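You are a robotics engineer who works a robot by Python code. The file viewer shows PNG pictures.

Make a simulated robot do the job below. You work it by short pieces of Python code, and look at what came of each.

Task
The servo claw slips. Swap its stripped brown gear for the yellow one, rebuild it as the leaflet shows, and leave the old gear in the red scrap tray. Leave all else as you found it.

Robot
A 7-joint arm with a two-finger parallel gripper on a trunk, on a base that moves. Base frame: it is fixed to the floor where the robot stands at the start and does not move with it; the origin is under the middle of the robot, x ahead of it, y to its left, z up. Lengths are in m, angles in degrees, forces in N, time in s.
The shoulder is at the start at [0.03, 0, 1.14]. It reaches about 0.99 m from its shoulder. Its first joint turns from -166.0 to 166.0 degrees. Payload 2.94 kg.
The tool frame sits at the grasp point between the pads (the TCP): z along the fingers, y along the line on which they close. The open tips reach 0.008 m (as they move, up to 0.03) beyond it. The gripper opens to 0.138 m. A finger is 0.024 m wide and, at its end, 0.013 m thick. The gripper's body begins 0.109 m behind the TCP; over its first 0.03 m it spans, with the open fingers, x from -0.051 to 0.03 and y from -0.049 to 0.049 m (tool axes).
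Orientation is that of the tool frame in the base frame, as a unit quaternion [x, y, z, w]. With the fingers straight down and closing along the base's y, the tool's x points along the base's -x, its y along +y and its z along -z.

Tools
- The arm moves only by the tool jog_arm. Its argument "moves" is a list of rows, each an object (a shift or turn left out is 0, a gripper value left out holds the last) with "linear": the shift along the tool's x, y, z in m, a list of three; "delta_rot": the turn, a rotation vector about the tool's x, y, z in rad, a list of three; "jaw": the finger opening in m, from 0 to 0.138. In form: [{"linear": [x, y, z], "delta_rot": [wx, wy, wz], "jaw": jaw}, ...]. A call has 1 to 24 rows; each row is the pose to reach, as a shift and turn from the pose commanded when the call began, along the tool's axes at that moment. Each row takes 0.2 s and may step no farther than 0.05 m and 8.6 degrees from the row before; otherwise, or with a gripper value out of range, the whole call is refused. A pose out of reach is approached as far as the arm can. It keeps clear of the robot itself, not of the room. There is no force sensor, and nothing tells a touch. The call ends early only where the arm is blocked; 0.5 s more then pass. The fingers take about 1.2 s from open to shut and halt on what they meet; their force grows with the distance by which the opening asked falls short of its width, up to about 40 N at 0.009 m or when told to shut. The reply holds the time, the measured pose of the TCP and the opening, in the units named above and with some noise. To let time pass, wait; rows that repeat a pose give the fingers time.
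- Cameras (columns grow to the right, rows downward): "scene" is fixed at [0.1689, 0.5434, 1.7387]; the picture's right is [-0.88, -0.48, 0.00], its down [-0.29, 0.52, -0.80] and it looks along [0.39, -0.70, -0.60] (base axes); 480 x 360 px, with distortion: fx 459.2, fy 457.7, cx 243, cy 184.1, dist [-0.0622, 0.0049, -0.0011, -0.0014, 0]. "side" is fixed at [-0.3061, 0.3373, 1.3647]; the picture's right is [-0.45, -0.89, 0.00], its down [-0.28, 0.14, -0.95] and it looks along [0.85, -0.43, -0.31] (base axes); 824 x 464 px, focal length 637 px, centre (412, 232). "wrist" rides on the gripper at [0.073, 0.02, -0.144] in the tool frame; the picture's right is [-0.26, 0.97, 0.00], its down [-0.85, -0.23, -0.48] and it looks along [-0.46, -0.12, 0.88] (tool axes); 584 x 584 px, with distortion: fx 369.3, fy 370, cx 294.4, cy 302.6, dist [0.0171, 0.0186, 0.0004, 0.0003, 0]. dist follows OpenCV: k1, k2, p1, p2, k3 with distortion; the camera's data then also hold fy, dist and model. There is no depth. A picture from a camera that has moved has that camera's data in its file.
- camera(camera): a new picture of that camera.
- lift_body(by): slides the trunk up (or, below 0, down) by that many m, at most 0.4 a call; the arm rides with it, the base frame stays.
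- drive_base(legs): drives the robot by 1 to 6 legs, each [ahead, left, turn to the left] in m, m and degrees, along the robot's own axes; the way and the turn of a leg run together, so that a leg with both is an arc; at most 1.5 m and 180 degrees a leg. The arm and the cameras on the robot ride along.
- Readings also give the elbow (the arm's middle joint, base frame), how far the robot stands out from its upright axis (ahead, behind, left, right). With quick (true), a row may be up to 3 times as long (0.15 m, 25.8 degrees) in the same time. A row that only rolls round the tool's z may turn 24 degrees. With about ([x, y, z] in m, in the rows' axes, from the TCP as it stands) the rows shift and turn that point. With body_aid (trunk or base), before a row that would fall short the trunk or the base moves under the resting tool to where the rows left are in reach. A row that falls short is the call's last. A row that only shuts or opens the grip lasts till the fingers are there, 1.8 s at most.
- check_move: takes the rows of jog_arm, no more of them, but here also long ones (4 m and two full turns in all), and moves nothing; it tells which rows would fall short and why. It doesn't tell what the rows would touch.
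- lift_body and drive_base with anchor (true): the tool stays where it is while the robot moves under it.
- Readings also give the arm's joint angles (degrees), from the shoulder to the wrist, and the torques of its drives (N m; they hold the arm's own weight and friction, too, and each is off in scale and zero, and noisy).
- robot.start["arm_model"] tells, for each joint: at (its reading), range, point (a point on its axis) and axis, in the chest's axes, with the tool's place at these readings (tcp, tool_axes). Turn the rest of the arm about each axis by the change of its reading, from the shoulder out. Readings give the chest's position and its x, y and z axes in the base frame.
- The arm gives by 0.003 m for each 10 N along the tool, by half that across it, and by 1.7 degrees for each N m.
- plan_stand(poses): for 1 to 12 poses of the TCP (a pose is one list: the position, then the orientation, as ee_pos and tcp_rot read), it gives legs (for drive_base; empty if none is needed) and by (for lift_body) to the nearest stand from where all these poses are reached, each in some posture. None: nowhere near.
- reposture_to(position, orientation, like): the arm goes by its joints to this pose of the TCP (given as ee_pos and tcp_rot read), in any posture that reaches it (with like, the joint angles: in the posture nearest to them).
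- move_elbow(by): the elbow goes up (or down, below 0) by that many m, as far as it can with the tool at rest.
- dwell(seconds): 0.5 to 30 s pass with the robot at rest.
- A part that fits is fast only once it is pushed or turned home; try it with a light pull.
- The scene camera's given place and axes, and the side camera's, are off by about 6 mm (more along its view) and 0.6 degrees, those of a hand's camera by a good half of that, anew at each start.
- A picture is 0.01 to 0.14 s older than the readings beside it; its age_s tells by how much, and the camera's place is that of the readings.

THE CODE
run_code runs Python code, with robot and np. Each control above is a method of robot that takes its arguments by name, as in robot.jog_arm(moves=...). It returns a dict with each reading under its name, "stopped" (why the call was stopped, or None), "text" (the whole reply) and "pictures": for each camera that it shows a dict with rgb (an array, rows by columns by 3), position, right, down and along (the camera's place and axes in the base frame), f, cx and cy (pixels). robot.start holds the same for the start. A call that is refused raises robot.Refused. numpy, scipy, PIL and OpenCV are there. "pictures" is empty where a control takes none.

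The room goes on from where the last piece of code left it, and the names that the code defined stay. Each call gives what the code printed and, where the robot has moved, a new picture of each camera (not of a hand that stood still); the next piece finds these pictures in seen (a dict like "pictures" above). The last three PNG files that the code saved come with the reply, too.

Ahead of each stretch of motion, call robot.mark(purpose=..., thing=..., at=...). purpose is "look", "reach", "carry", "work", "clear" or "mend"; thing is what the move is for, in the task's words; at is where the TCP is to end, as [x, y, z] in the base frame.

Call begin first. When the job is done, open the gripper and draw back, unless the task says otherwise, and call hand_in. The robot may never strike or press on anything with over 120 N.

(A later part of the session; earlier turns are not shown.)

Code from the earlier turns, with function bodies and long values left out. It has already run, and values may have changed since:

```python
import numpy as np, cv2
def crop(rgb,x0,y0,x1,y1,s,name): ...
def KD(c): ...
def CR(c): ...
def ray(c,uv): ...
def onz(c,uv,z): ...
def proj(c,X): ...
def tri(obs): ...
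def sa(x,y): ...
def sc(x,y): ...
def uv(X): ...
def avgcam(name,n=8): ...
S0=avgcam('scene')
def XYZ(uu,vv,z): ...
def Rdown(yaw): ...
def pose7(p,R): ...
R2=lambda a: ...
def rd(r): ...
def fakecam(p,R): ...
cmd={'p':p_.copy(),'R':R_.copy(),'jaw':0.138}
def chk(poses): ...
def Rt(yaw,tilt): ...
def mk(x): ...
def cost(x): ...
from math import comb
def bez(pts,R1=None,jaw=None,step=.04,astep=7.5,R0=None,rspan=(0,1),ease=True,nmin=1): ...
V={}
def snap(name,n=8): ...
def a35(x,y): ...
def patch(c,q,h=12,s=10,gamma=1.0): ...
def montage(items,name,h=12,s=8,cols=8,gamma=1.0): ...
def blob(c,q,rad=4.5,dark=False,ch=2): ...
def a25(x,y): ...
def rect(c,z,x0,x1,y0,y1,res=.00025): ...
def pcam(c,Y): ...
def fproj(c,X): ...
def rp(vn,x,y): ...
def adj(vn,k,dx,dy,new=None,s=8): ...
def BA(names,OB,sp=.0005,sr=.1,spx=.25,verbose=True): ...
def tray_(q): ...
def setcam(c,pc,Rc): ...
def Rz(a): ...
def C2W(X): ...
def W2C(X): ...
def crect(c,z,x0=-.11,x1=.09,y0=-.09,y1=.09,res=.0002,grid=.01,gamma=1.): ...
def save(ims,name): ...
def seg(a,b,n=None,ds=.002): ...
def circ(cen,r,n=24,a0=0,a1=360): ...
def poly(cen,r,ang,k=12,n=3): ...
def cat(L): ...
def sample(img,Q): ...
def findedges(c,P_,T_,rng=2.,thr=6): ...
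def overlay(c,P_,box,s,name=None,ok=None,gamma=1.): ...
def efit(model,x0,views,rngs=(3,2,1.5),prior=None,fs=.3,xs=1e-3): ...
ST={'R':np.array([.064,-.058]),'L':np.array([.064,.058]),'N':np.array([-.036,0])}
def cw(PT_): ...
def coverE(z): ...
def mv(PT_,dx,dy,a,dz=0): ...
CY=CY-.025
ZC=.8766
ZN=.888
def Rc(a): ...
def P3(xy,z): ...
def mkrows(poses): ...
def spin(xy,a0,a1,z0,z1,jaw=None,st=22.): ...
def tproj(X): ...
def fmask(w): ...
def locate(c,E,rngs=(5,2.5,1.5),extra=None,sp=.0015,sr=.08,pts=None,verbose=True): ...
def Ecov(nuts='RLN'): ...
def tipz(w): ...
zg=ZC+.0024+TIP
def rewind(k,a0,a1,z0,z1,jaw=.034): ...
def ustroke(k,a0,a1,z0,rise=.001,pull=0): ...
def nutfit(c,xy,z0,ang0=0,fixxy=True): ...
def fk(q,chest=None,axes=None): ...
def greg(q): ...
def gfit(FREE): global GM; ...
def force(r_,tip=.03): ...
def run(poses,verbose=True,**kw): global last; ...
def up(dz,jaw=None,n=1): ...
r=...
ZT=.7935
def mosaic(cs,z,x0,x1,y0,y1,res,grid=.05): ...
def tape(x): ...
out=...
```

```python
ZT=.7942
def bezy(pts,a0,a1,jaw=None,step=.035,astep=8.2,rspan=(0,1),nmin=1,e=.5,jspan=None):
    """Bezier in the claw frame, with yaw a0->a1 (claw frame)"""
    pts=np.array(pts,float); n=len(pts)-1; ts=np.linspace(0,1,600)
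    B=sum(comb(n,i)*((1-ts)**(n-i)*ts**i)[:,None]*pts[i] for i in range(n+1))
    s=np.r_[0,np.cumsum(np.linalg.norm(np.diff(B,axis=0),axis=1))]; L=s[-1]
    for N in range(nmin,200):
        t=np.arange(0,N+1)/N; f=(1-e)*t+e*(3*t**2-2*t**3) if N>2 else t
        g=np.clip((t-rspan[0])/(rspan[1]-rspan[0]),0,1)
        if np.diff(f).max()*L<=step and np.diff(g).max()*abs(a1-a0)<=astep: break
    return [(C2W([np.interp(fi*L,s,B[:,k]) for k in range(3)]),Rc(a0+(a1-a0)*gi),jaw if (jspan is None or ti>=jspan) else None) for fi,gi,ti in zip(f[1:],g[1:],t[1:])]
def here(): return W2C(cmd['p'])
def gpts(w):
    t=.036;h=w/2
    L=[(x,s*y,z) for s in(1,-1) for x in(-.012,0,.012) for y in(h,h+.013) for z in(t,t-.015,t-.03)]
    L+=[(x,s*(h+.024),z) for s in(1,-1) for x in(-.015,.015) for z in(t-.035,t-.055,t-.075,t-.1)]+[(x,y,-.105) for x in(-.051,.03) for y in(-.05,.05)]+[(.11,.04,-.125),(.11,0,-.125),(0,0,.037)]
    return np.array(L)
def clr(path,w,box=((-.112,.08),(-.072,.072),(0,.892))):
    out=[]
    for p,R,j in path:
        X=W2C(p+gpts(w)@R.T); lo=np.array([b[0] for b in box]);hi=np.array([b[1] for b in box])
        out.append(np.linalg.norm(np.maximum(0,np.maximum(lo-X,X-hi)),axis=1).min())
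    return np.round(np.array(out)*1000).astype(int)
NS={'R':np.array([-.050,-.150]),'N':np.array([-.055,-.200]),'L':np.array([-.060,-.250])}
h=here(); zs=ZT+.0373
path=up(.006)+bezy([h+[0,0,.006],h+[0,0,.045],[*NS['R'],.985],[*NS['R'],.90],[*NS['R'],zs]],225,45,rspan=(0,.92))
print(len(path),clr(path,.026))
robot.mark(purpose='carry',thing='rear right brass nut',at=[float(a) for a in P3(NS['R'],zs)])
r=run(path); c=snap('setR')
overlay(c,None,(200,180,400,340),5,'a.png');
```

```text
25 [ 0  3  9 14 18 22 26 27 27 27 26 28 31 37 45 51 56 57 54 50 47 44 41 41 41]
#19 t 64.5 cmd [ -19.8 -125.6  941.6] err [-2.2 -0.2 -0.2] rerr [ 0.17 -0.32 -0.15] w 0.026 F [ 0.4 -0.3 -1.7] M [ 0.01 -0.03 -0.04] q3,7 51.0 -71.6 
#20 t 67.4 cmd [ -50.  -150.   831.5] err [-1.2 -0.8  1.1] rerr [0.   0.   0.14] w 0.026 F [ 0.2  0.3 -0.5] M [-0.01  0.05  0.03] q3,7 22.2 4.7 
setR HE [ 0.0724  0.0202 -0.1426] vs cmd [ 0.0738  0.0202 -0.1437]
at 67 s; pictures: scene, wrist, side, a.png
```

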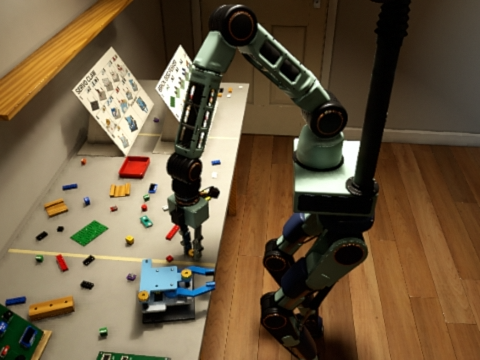

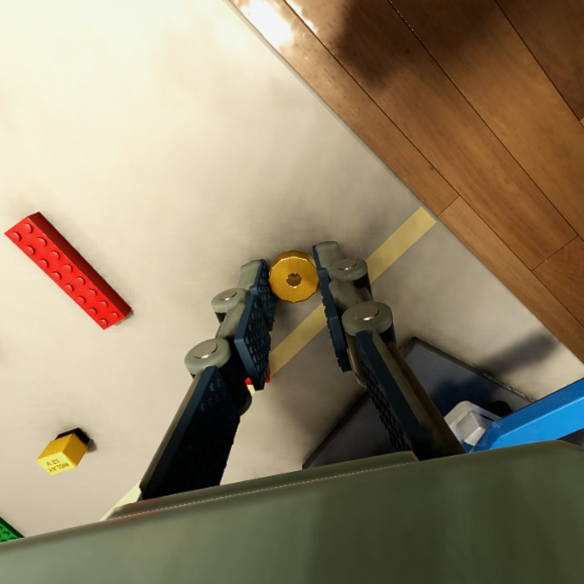

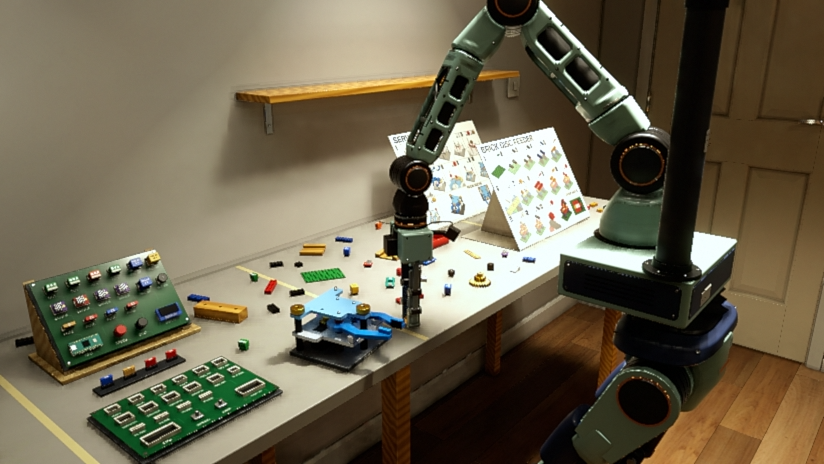

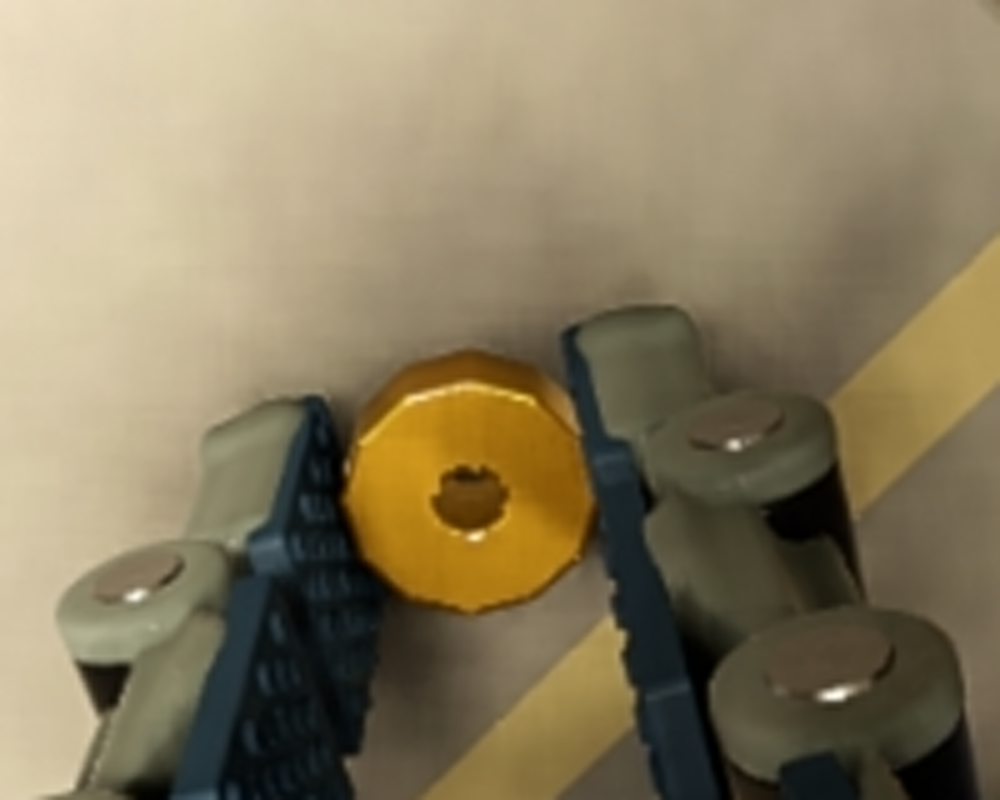

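```python
def touch(step=.0012,thr=.8,maxn=4):
    for i in range(maxn):
        r=run(up(-step))
        if force(r)[0][2]>thr: return True
    return False
print(touch(.0015,maxn=3))
```

```text
#21 t 67.8 cmd [ -50. -150.  830.] err [-2.2 -0.9  0.6] rerr [0.   0.   0.14] w 0.026 F [-0.4 -0.  -0.7] M [ 0.06 -0.    0.05] q3,7 22.1 4.7 
#22 t 68.3 cmd [ -50.  -150.   828.5] err [-2.3 -0.8  1.8] rerr [0.   0.   0.14] w 0.026 F [-0.3 -0.1  4.8] M [-0.02  0.06  0.04] q3,7 22.0 4.7 
True
at 68 s; pictures: scene, wrist, side
```

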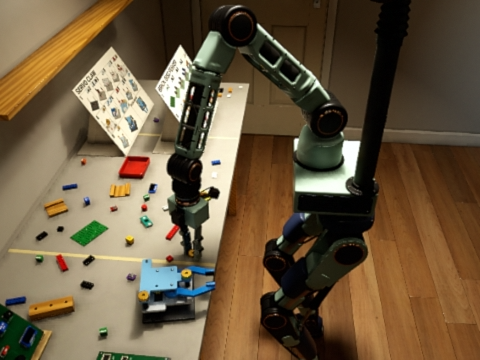

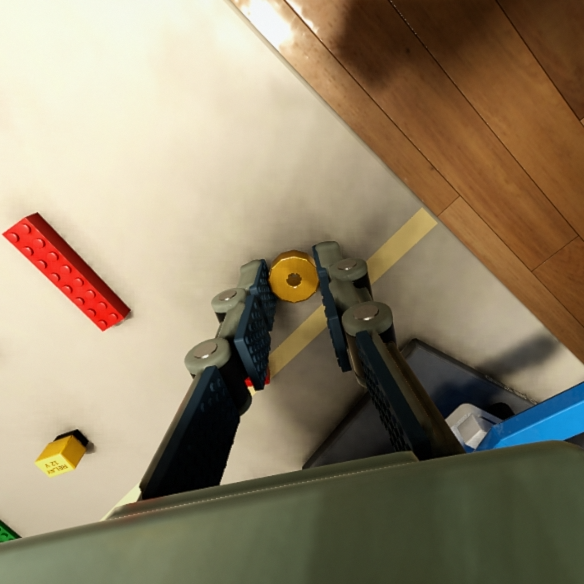

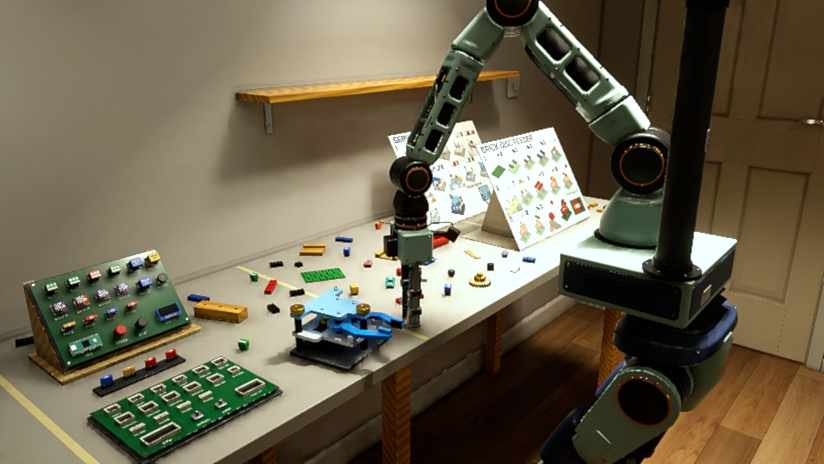

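```python
ZSET=.8298
def tonut(k,zend,a_from=45,a_to=-135,jaw=.036):
    h=here()
    return bezy([h,[h[0],h[1],.93],[h[0],h[1],.97],[*ST[k],.985],[*ST[k],.95],[*ST[k],zend]],a_from,a_to,jaw,rspan=(.0,1),astep=8.4)
robot.mark(purpose='clear',thing='rear right brass nut',at=[float(a) for a in P3(NS['R'],.85)])
r=run([(cmd['p']+[0,0,.001],cmd['R'],.036)]+[(cmd['p']+[0,0,.001],cmd['R'],.036)][:0]+up(.018,.036,1),verbose=False) if False else None
r=run(up(0,.036)+up(.018,.036,1))
path=tonut('N',.931)+[(P3(ST['N'],.922),Rc(-135),None),(P3(ST['N'],zg),Rc(-135),None)]
print(len(path),clr(path,.036)); print(robot.check_move(moves=mkrows(path))['text'])
robot.mark(purpose='reach',thing='front brass nut',at=[float(a) for a in P3(ST['N'],zg)])
r=run(path); c=locate(snap('nN0'),Ecov('LN'))
overlay(c,c['E'][0],(100,0,500,400),3,'a.png',c['ok']);
```

```text
#23 t 69.4 cmd [ -50.  -150.   846.5] err [-0.2  0.8 -0.9] rerr [-0.11 -0.01  0.14] w 0.0358 F [0.  0.  1.7] M [0.01 0.04 0.03] q3,7 23.6 3.6 
24 [35 34 33 33 33 32 33 30 23 20 23 28 31 33 34 33 31 28 22 16  8  2  0  0]
every row is in reach
#24 t 74.7 cmd [-36.  -0. 915.] err [-1.1  0.6  0.1] rerr [0.11 0.01 0.05] w 0.0358 F [-0.5 -0.1 -0.7] M [ 0.05 -0.04  0.03] q3,7 -15.7 163.2 
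nN0 HE [ 0.0701  0.0198 -0.1435] vs cmd [ 0.0696  0.0188 -0.1437]
  loc n 166 med 0.122 vs reading [ 0.57  1.12 -0.02] [-0.    0.03 -0.01] 
  tool(claw) [-36.57  -0.19 914.43] vs cmd (claw axes) [-0.57 -0.19 -0.57] rot [ 0.22  0.01 -0.13]
at 75 s; pictures: scene, wrist, side, a.png
```

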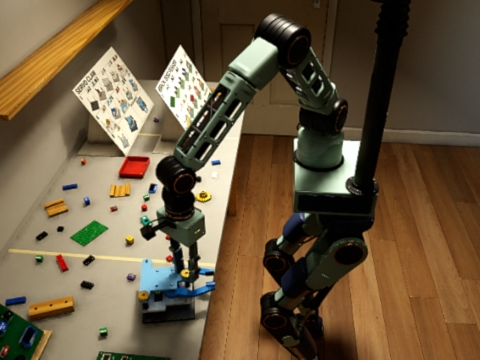

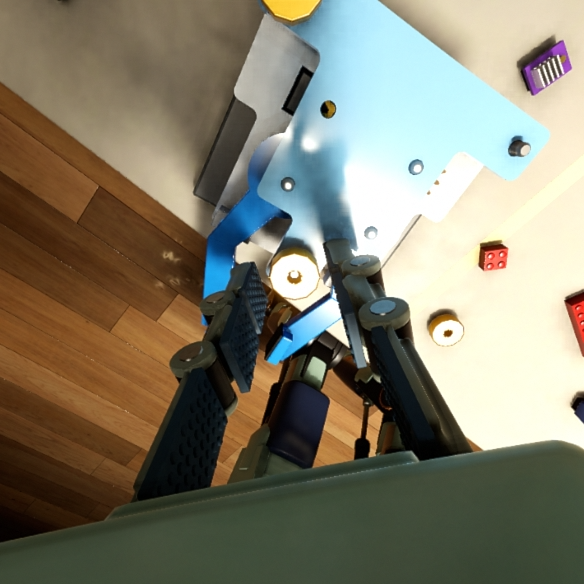

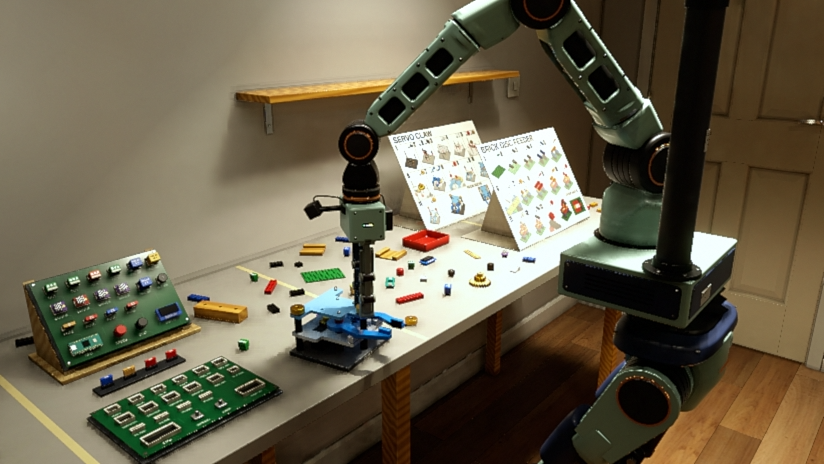

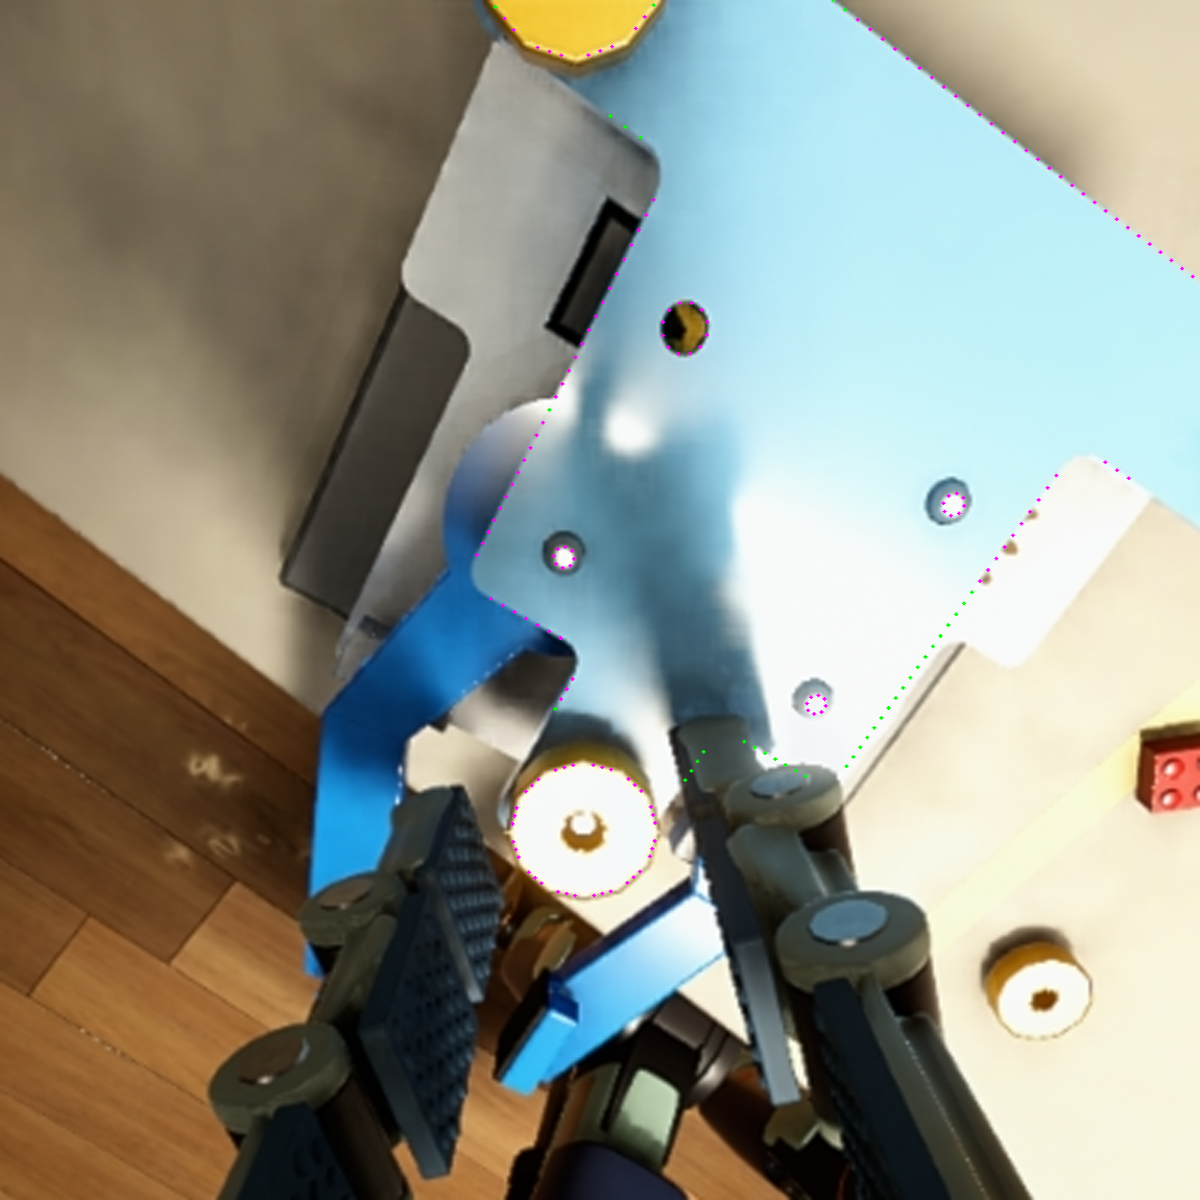

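```python
def unscrew(k,rest):
    robot.mark(purpose='work',thing={'N':'front','L':'rear left','R':'rear right'}[k]+' brass nut (unscrew)',at=[float(a) for a in P3(ST[k],zg+.006)])
    for i in range(6):
        z0=zg+.0003+max(0,i-1)*.001
        if i: run(rewind(k,225,-135,cmd['p'][2],z0),verbose=False)
        r=run(ustroke(k,-135,225,z0,rise=.001,pull=.0022 if i>=4 else 0))
        F_=force(r)[0]
        if np.abs(F_).max()>12: print('force!'); return False
        if i==0 or i>=4:
            c=locate(snap('n%s_t%d'%(k,i+1),4),Ecov(rest)); print(i+1,'nut',nutfit(c,ST[k],ZN+.001*(i+1)+(.002 if i>=4 else 0)))
            if np.abs(c['rerr']).max()>1: print('claw turned?'); return False
        if i>=4 and F_[2]>-2.5: return True
    return False
print(robot.check_move(moves=mkrows(spin(ST['N'],-135,225,zg,zg)))['text'])
print(unscrew('N','L'))
```

```text
every row is in reach
#25 t 79.1 cmd [-36.   -0.  916.3] err [-1.2  0.7  0.1] rerr [-0.01  0.11  0.3 ] w 0.026 F [-0.9  0.1 -2.8] M [-0.01  0.02  0.01] q3,7 62.2 -147.4 
nN_t1 HE [ 0.0719  0.0213 -0.1436] vs cmd [ 0.0718  0.0198 -0.1436]
  loc n 142 med 0.262 vs reading [-0.79  0.29 -0.83] [ 0.01  0.02 -0.16] 
  tool(claw) [-36.09  -0.26 915.18] vs cmd (claw axes) [-0.09 -0.26 -1.12] rot [0.02 0.2  0.18]
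1 nut (array([888.7 ,   0.33]), np.float64(0.084), 36)
#27 t 87.5 cmd [-36.   -0.  916.3] err [-1.3 -0.   0.3] rerr [ 0.25 -0.21 -0.02] w 0.0259 F [-1.1  0.4 -2.8] M [-0.01 -0.05  0.11] q3,7 63.2 -146.5 
#29 t 96.0 cmd [-36.   -0.  917.3] err [-2.1  0.8 -0.1] rerr [ 0.25 -0.21 -0.11] w 0.0259 F [-0.7  0.6 -0.4] M [-0.05 -0.04 -0.06] q3,7 63.2 -146.4 
#31 t 104.4 cmd [-36.   -0.  918.3] err [-0.6  0.1  0.7] rerr [ 0.12 -0.1   0.05] w 0.026 F [0.1 2.2 0.2] M [-0.04 -0.05  0.05] q3,7 63.1 -146.8 
#33 t 113.1 cmd [-36.   -0.  921.5] err [-1.5 -0.1 -0.8] rerr [-0.09 -0.24  0.14] w 0.0259 F [0.1 0.2 0.1] M [-0.04 -0.    0.07] q3,7 63.5 -146.7 
nN_t5 HE [ 0.0734  0.0208 -0.1447] vs cmd [ 0.072   0.0191 -0.1441]
  loc n 148 med 0.225 vs reading [-0.27  0.64 -1.05] [ 0.01  0.02 -0.14] 
  tool(claw) [-34.99   0.32 920.3 ] vs cmd (claw axes) [ 1.01  0.32 -1.2 ] rot [-0.01 -0.14  0.12]
5 nut (array([893.74,   0.99]), np.float64(0.338), 36)
True
at 113 s; pictures: scene, wrist, side
```

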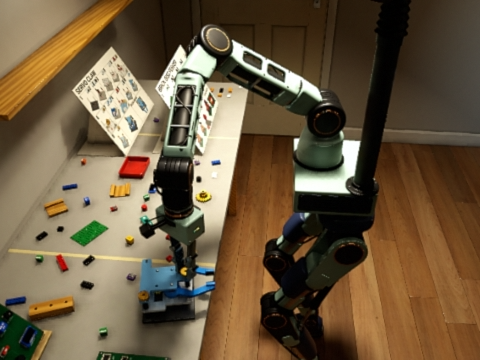

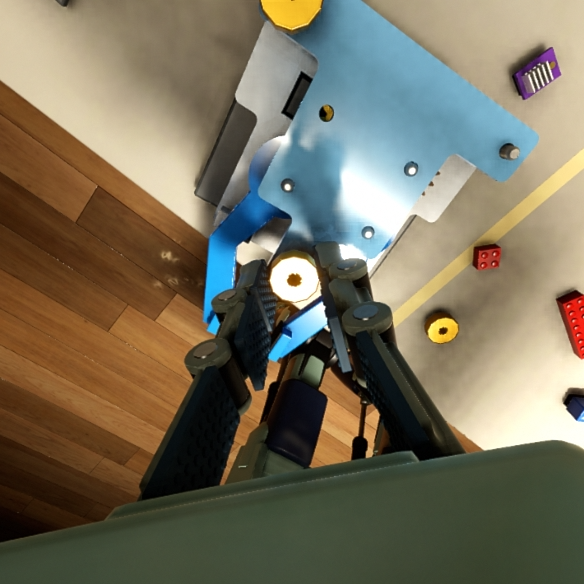

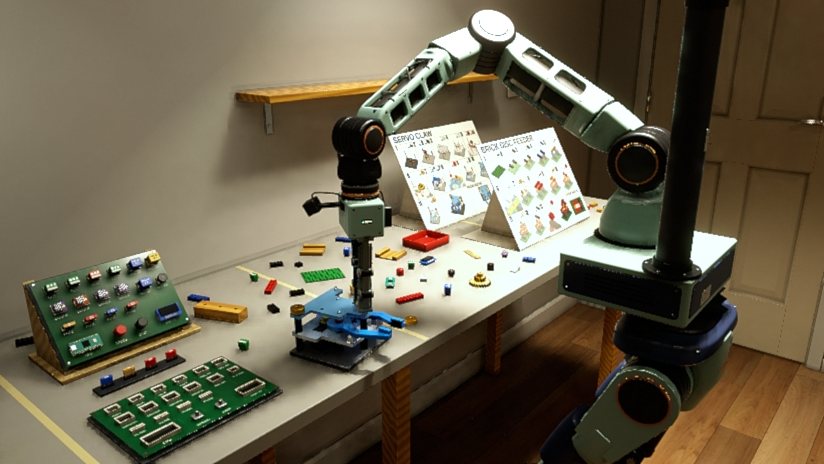

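```python
def parknut(k):
    robot.mark(purpose='carry',thing={'N':'front','L':'rear left'}[k]+' brass nut',at=[float(a) for a in P3(NS[k],ZSET)])
    r=run(up(.004))
    if force(r)[0][2]<-3: print('still held'); return False
    h=here()
    path=bezy([h,h+[0,0,.05],[*NS[k],.99],[*NS[k],.90],[*NS[k],.87],[*NS[k],ZSET+.006]],225,45,rspan=(0,1),astep=8.4)+[(P3(NS[k],ZSET),Rc(45),None)]
    print(len(path),clr(path,.026))
    r=run(path)
    if force(r)[0][2]<.3: touch(.001,thr=.3,maxn=3)
    return True
print(parknut('N')); NZ={'R':.8298,'N':cmd['p'][2]}
c=snap('setN')
```

```text
#34 t 113.8 cmd [-36.   -0.  925.5] err [-0.6 -0.7 -0.4] rerr [-0.1  -0.12 -0.11] w 0.0259 F [ 0.5 -0.2  0.2] M [-0.03  0.04 -0.01] q3,7 63.8 -146.7 
23 [  4  11  17  22  26  29  30  31  30  31  39  52  66  80  91 101 106 104  98  88  80  75  71]
#35 t 118.6 cmd [ -55.  -200.   829.8] err [-1.2 -1.   0.2] rerr [ 0.12 -0.1  -0.02] w 0.0259 F [-0.6 -0.4  7.1] M [0.02 0.08 0.05] q3,7 18.5 -3.5 
True
setN HE [ 0.0716  0.0198 -0.1465] vs cmd [ 0.0736  0.0199 -0.1465]
at 119 s; pictures: scene, wrist, side
```

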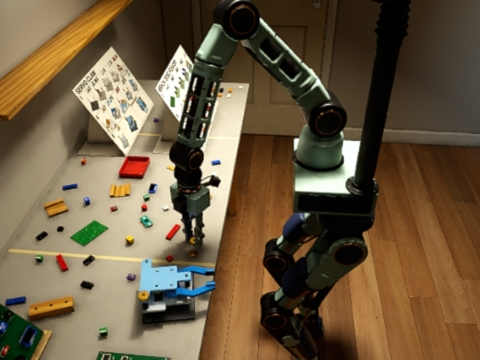

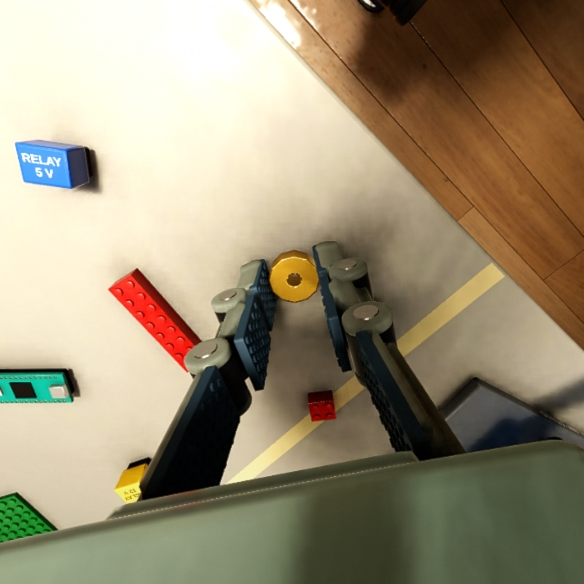

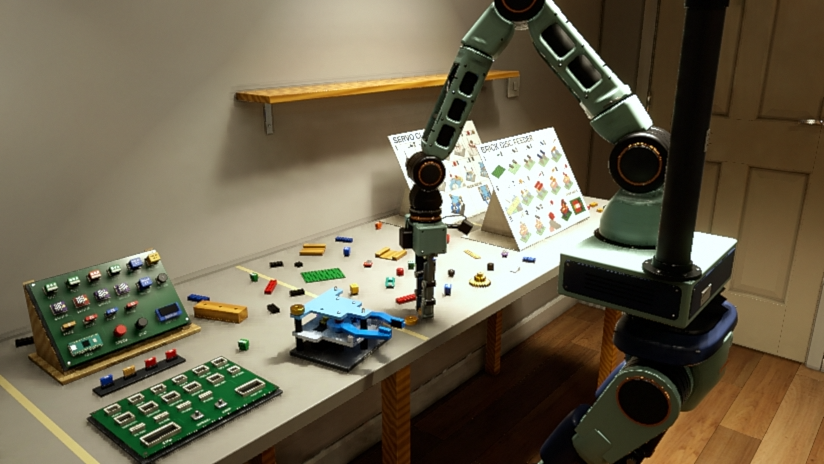

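```python
def letgo(thing,jaw,relief=.002,lift=.016):
    robot.mark(purpose='clear',thing=thing,at=[float(a) for a in cmd['p']+[0,0,lift]])
    p=cmd['p'].copy();R=cmd['R'].copy()
    return run([(p+[0,0,relief],R,None),(p+[0,0,relief],R,jaw),(p+[0,0,lift],R,jaw)] if relief else [(p,R,jaw),(p+[0,0,lift],R,jaw)])
letgo('front brass nut',.036,.0015,.018)
path=tonut('L',.931)+[(P3(ST['L'],.922),Rc(-135),None),(P3(ST['L'],zg+.0005),Rc(-135),None)]
print(len(path),clr(path,.036)); print(robot.check_move(moves=mkrows(path))['text'])
robot.mark(purpose='reach',thing='rear left brass nut',at=[float(a) for a in P3(ST['L'],zg)])
r=run(path); c=locate(snap('nL0'),Ecov('L'))
overlay(c,c['E'][0],(0,50,500,450),2.5,'a.png',c['ok']);
print(robot.check_move(moves=mkrows(spin(ST['L'],-135,225,zg,zg)))['text'])
```

```text
#36 t 119.9 cmd [ -55.  -200.   847.8] err [ 0.4  0.3 -0.6] rerr [ 0.12 -0.1  -0.11] w 0.0355 F [ 0.3  0.3 -0.2] M [ 0.01 -0.02 -0.01] q3,7 20.3 -4.8 
24 [85 84 82 79 75 69 59 44 32 26 29 31 33 34 34 33 31 29 25 19 11  2  0  0]
every row is in reach
#37 t 125.1 cmd [ 64.   58.  915.5] err [-0.8  0.2  0.7] rerr [0.1  0.12 0.3 ] w 0.0355 F [ 0.4  0.3 -1.2] M [-0.03 -0.03 -0.05] q3,7 -12.6 164.9 
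nL0 HE [ 0.0717  0.0195 -0.1439] vs cmd [ 0.0714  0.0188 -0.1445]
  loc n 92 med 0.128 vs reading [-0.41  0.35 -0.63] [ 0.01 -0.02  0.  ] 
  tool(claw) [ 63.17  58.37 915.39] vs cmd (claw axes) [-0.83  0.37 -0.11] rot [0.13 0.16 0.22]
every row is in reach
at 125 s; pictures: scene, wrist, side, a.png
```

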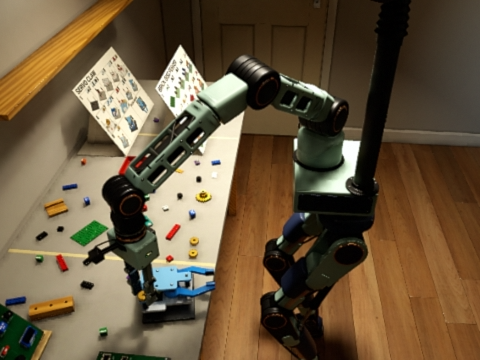

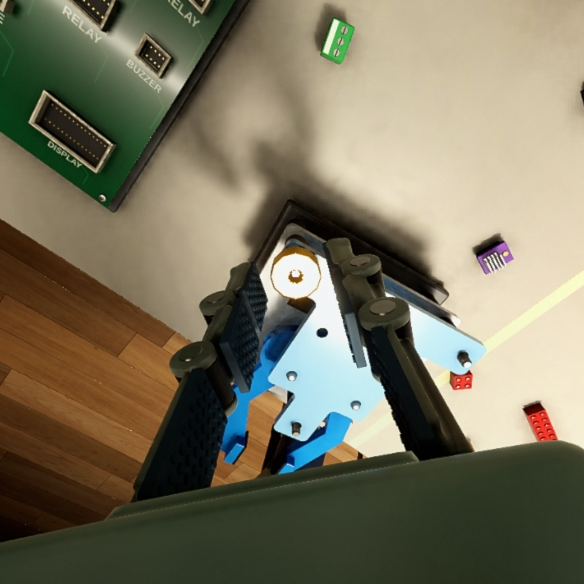

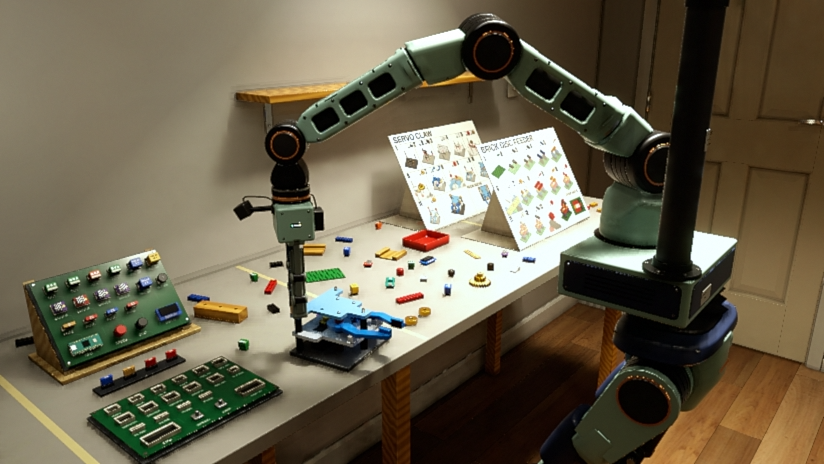

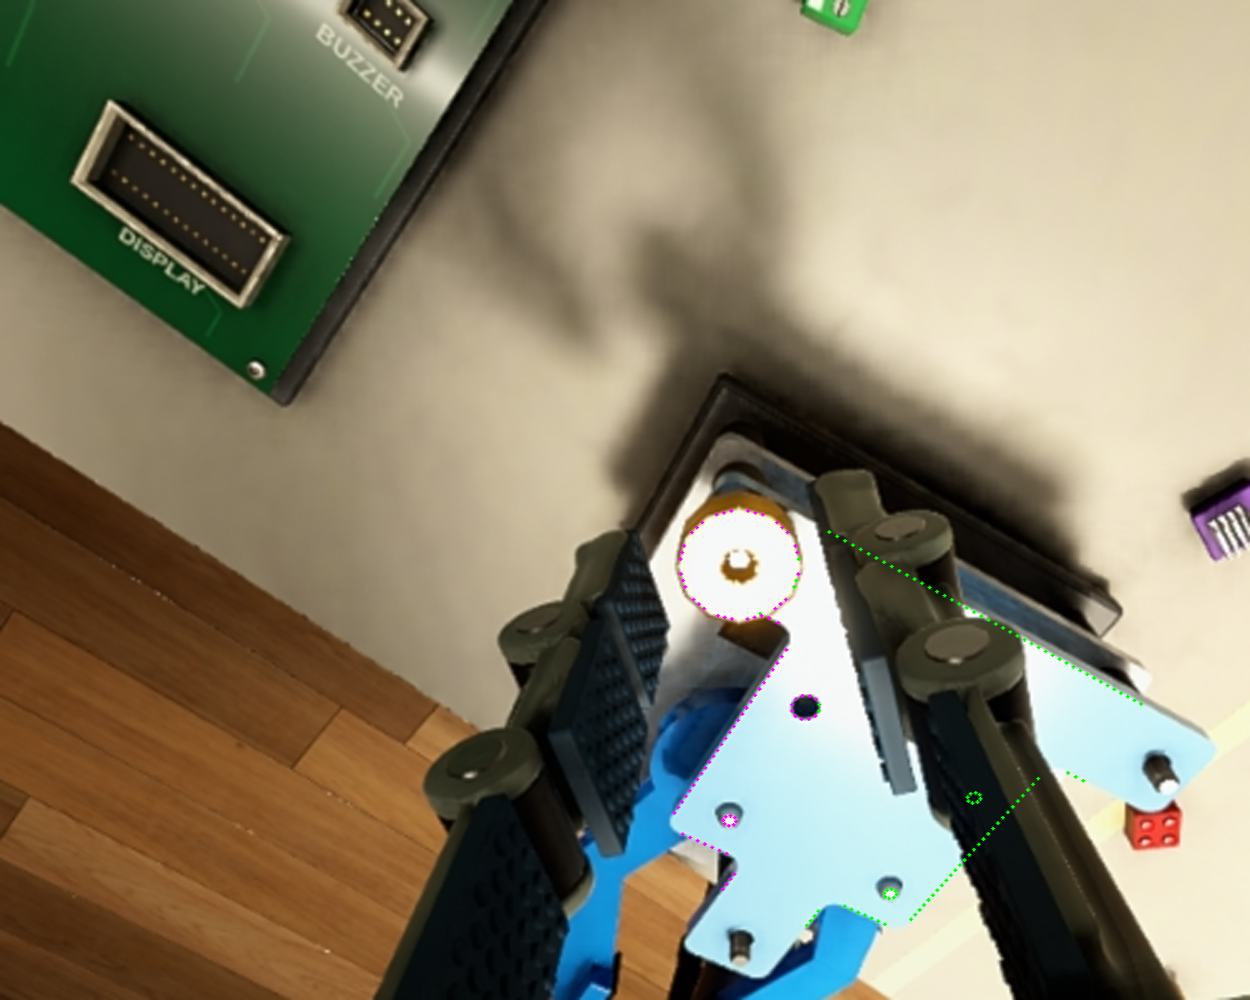

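```python
cmd['p']=cmd['p']+Rz(CY)@np.array([-.0004,.0001,0])
print(unscrew('L',''))
overlay(V['nL_t5'],None,(200,180,400,340),5,'a.png');
```

```text
#38 t 129.5 cmd [ 64.   58.  916.3] err [-1.1  0.7  0. ] rerr [ 0.24 -0.09 -0.11] w 0.0261 F [-0.8 -1.1 -0.1] M [ 0.02 -0.05 -0.07] q3,7 56.9 -160.6 
nL_t1 HE [ 0.0718  0.0205 -0.1451] vs cmd [ 0.0709  0.0196 -0.1454]
  loc n 43 med 0.126 vs reading [-0.19  0.88 -1.18] [ 0.   -0.   -0.01] 
  tool(claw) [ 64.    58.32 916.35] vs cmd (claw axes) [0.   0.32 0.05] rot [ 0.21  0.05 -0.08]
1 nut (array([889.24,   0.56]), np.float64(0.54), 35)
#40 t 138.2 cmd [ 64.   58.  916.3] err [-0.8 -0.3 -0.1] rerr [ 0.36 -0.2   0.05] w 0.026 F [ 0.4 -0.5  0.1] M [-0.01 -0.03  0.02] q3,7 57.6 -160.4 
#42 t 146.9 cmd [ 64.   58.  917.3] err [-0.6 -0.2  0.5] rerr [ 0.14 -0.22  0.05] w 0.026 F [-0.2 -0.   0.5] M [-0.01 -0.02  0.02] q3,7 57.4 -160.5 
#44 t 155.4 cmd [ 64.   58.  918.3] err [-0.4  0.1 -0.4] rerr [ 0.02 -0.23 -0.02] w 0.0264 F [-1. -0.  0.] M [-0.   -0.03  0.03] q3,7 58.6 -160.2 
#46 t 163.8 cmd [ 64.   58.  921.5] err [ 0.4 -1.   1.1] rerr [ 0.02 -0.23  0.3 ] w 0.0261 F [ 0.2  0.3 -0.4] M [ 0.01 -0.04  0.1 ] q3,7 58.7 -160.5 
nL_t5 HE [ 0.0725  0.0191 -0.1437] vs cmd [ 0.0717  0.0193 -0.1451]
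  loc n 41 med 0.156 vs reading [-2.04  1.18 -1.02] [ 0.01 -0.   -0.03] 
  tool(claw) [ 64.07  59.05 921.28] vs cmd (claw axes) [ 0.07  1.05 -0.22] rot [-0.08 -0.24  0.38]
5 nut (array([894.96,  -0.72]), np.float64(0.68), 32)
True
at 164 s; pictures: scene, wrist, side, a.png
```

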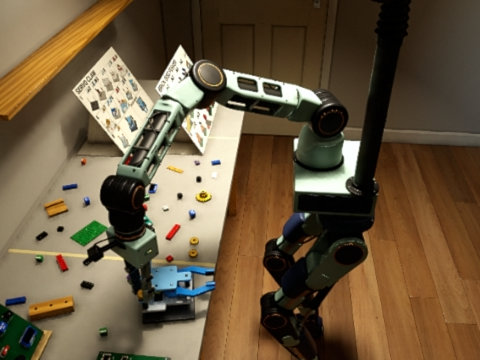

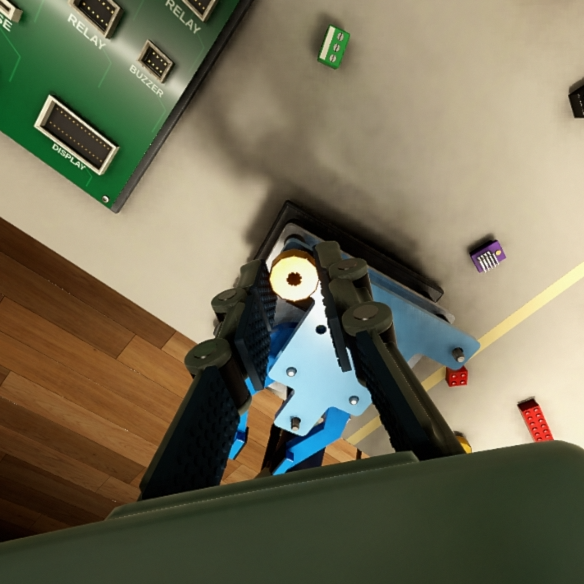

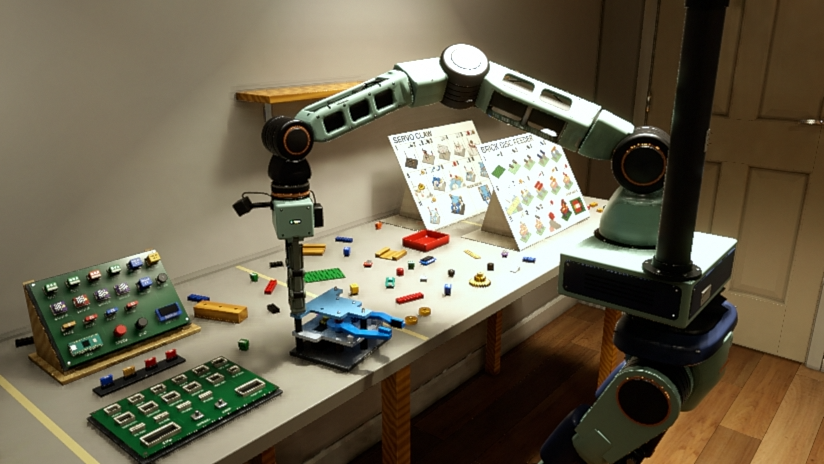

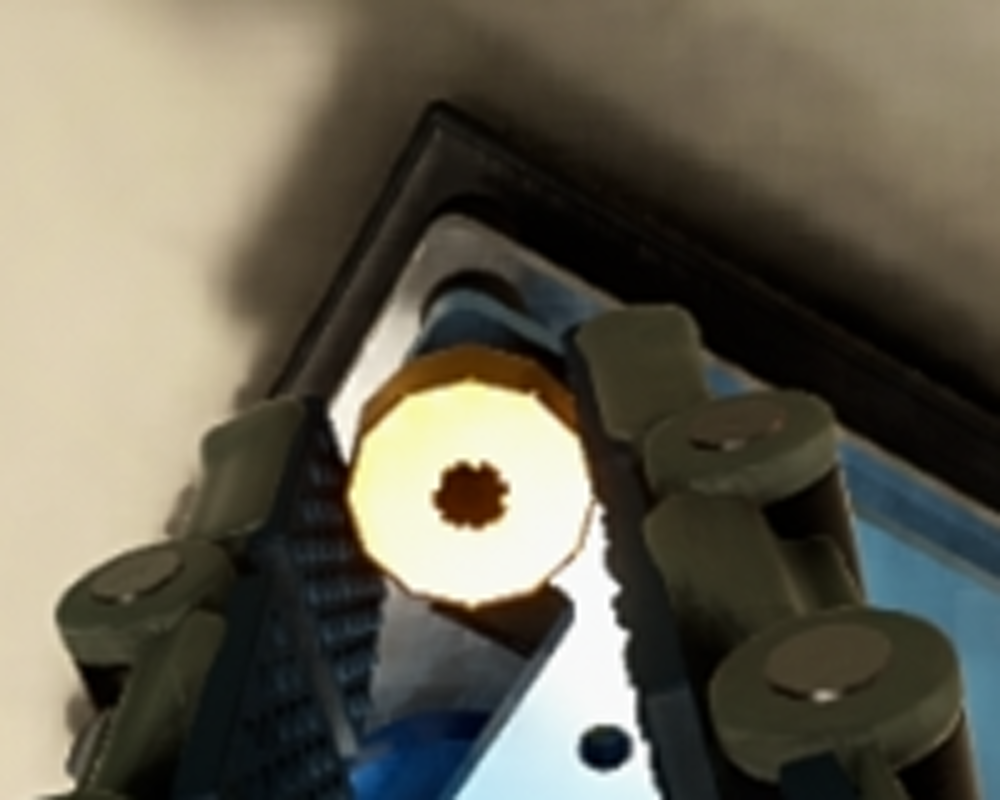

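```python
NS['L']=np.array([-.068,-.249]); ZSET=.8318
print(parknut('L')); NZ['L']=cmd['p'][2]
c=snap('setL')
```

```text
#47 t 164.3 cmd [ 64.   58.  925.5] err [-0.9  0.6  0.1] rerr [-0.08 -0.35  0.05] w 0.0261 F [ 0.   0.2 -1. ] M [-0.01 -0.05  0.06] q3,7 58.7 -160.4 
23 [  6  13  18  22  26  28  30  30  30  29  34  50  69  90 111 130 141 146 141 131 123 117 115]
#48 t 169.2 cmd [ -68.  -249.   831.8] err [-0.6  1.  -0.2] rerr [ 0.01 -0.11 -0.02] w 0.0261 F [-0.9  0.1  9.3] M [-0.02  0.08 -0.  ] q3,7 16.9 -10.0 
True
setL HE [ 0.073   0.0197 -0.145 ] vs cmd [ 0.0729  0.0211 -0.1447]
at 169 s; pictures: scene, wrist, side
```

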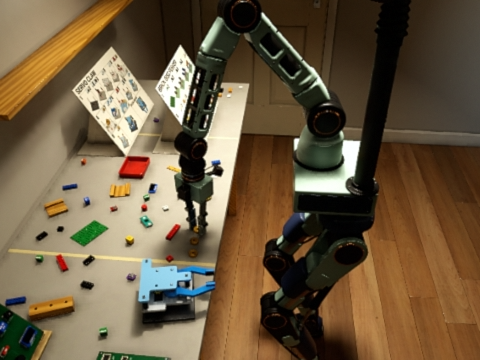

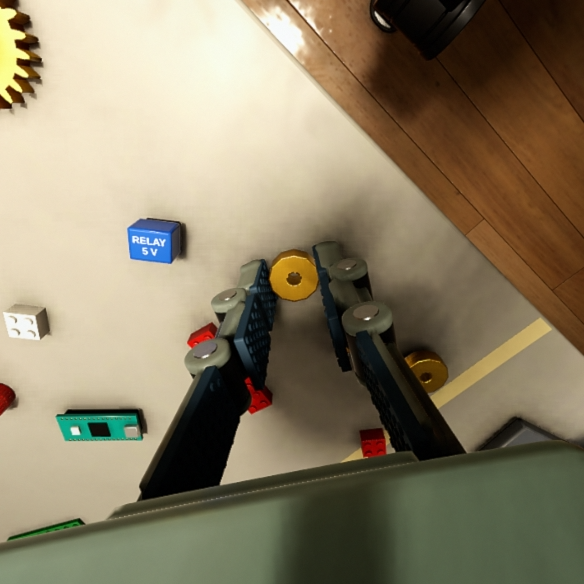

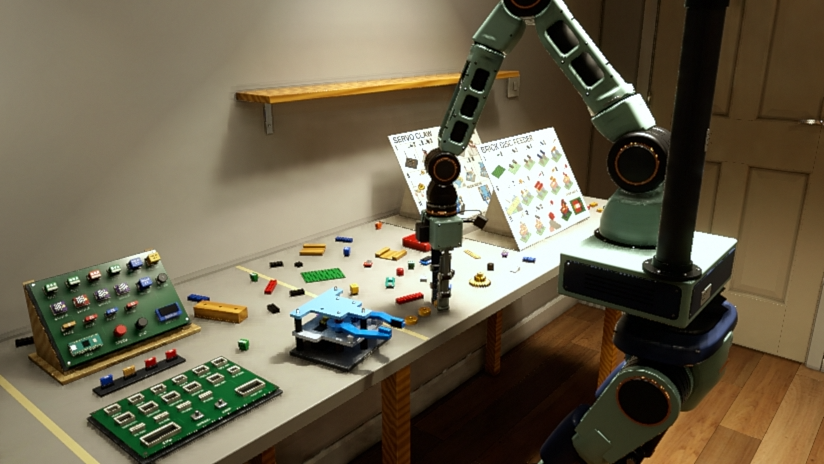

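```python
def tipz(w): return .036-(.08-np.sqrt(.08**2-(w/2-.014)**2))
def vrect(c,a,b,z0,z1,res=.0001):
    a=np.array(a);b=np.array(b);L=np.linalg.norm(b-a); s=np.arange(0,L,res); zs=np.arange(z1,z0,-res)
    Z,S_=np.meshgrid(zs,s,indexing='ij'); XY=a+(b-a)/L*S_.ravel()[:,None]
    q=fproj(c,C2W(np.c_[XY,Z.ravel()])).reshape(Z.shape+(2,)).astype(np.float32)
    im=cv2.remap(c['rgb'],q[...,0],q[...,1],cv2.INTER_CUBIC); im=(255*(im/255.)**.7).astype(np.uint8)
    for z in np.arange(np.ceil(z0/.005)*.005,z1,.005):
        y=int(round((z1-z)/res)); cv2.line(im,(0,y),(25,y),(255,0,255),1); cv2.line(im,(im.shape[1]//2,y),(im.shape[1]//2+10,y),(255,0,255),1); cv2.putText(im,str(int(round(z*1000))),(28,y+4),0,.4,(255,0,255),1)
    return im
save([vrect(V[k],(.076,.04),(.076,0),.785,.885) for k in['claw3','nR0','nR4','nL0']],'a.png')
letgo('rear left brass nut',.036,.0025,.018)
h=here(); GC=np.array([.030,0])
path=bezy([h,[h[0],h[1],.93],[h[0],h[1],.97],[*GC,.99],[*GC,.945]],45,0,.086,step=.035)
print(len(path),clr(path,.086))
robot.mark(purpose='reach',thing='light blue cover plate',at=[float(a) for a in P3(GC,.904)])
r=run(path)
def Estud(ks='RLN'): return cat([circ((*ST[k],.8849),.0017,8) for k in ks])
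def Epins(): return cat([circ((x,y,.8797),.0016,8) for x,y in[(0,.024),(0,-.024),(.036,-.024)]])
def coverE2(z):
    L=[((76,-66),(76,66)),((48,36),(-8,36)),((48,-36),(-8,-36)),((-12,32),(-12,17)),((-12,-32),(-12,-17)),((-16,13),(-44,13)),((-16,-13),(-44,-13)),((52,40),(52,66)),((52,-40),(52,-66)),((56,70),(72,70)),((56,-70),(72,-70)),((-48,-9),(-48,9))]
    return cat([seg((a[0]/1e3,a[1]/1e3,z),(b[0]/1e3,b[1]/1e3,z)) for a,b in L]+[circ((.036,.024,z),.0033,12)])
c=locate(snap('cov0'),cw(cat([coverE2(ZC),Estud(),Epins()])))
overlay(c,c['E'][0],(100,0,500,400),3,'b.png',c['ok']);
```

```text
#49 t 170.7 cmd [ -68.  -249.   849.8] err [ 0.2  1.8 -0.6] rerr [ 0.01 -0.11 -0.02] w 0.0356 F [ 0.3  0.2 -1.2] M [-0.04 -0.01 -0.02] q3,7 19.0 -11.4 
13 [117 113 105  93  71  49  36  39  40  38  35  28  16]
#50 t 173.9 cmd [ 30.   0. 945.] err [0.1 0.2 0.6] rerr [ 0.    0.   -0.01] w 0.0862 F [ 0.5 -0.2 -0.3] M [-0.01  0.01 -0.01] q3,7 16.3 43.2 
cov0 HE [ 0.0729  0.0197 -0.1453] vs cmd [ 0.0728  0.02   -0.1459]
  loc n 203 med 0.13 vs reading [ 0.33 -0.65 -1.33] [ 0.06 -0.   -0.1 ] 
  tool(claw) [ 28.85   0.48 945.43] vs cmd (claw axes) [-1.15  0.48  0.43] rot [ 0.07 -0.01 -0.03]
at 174 s; pictures: scene, wrist, side, a.png, b.png
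```

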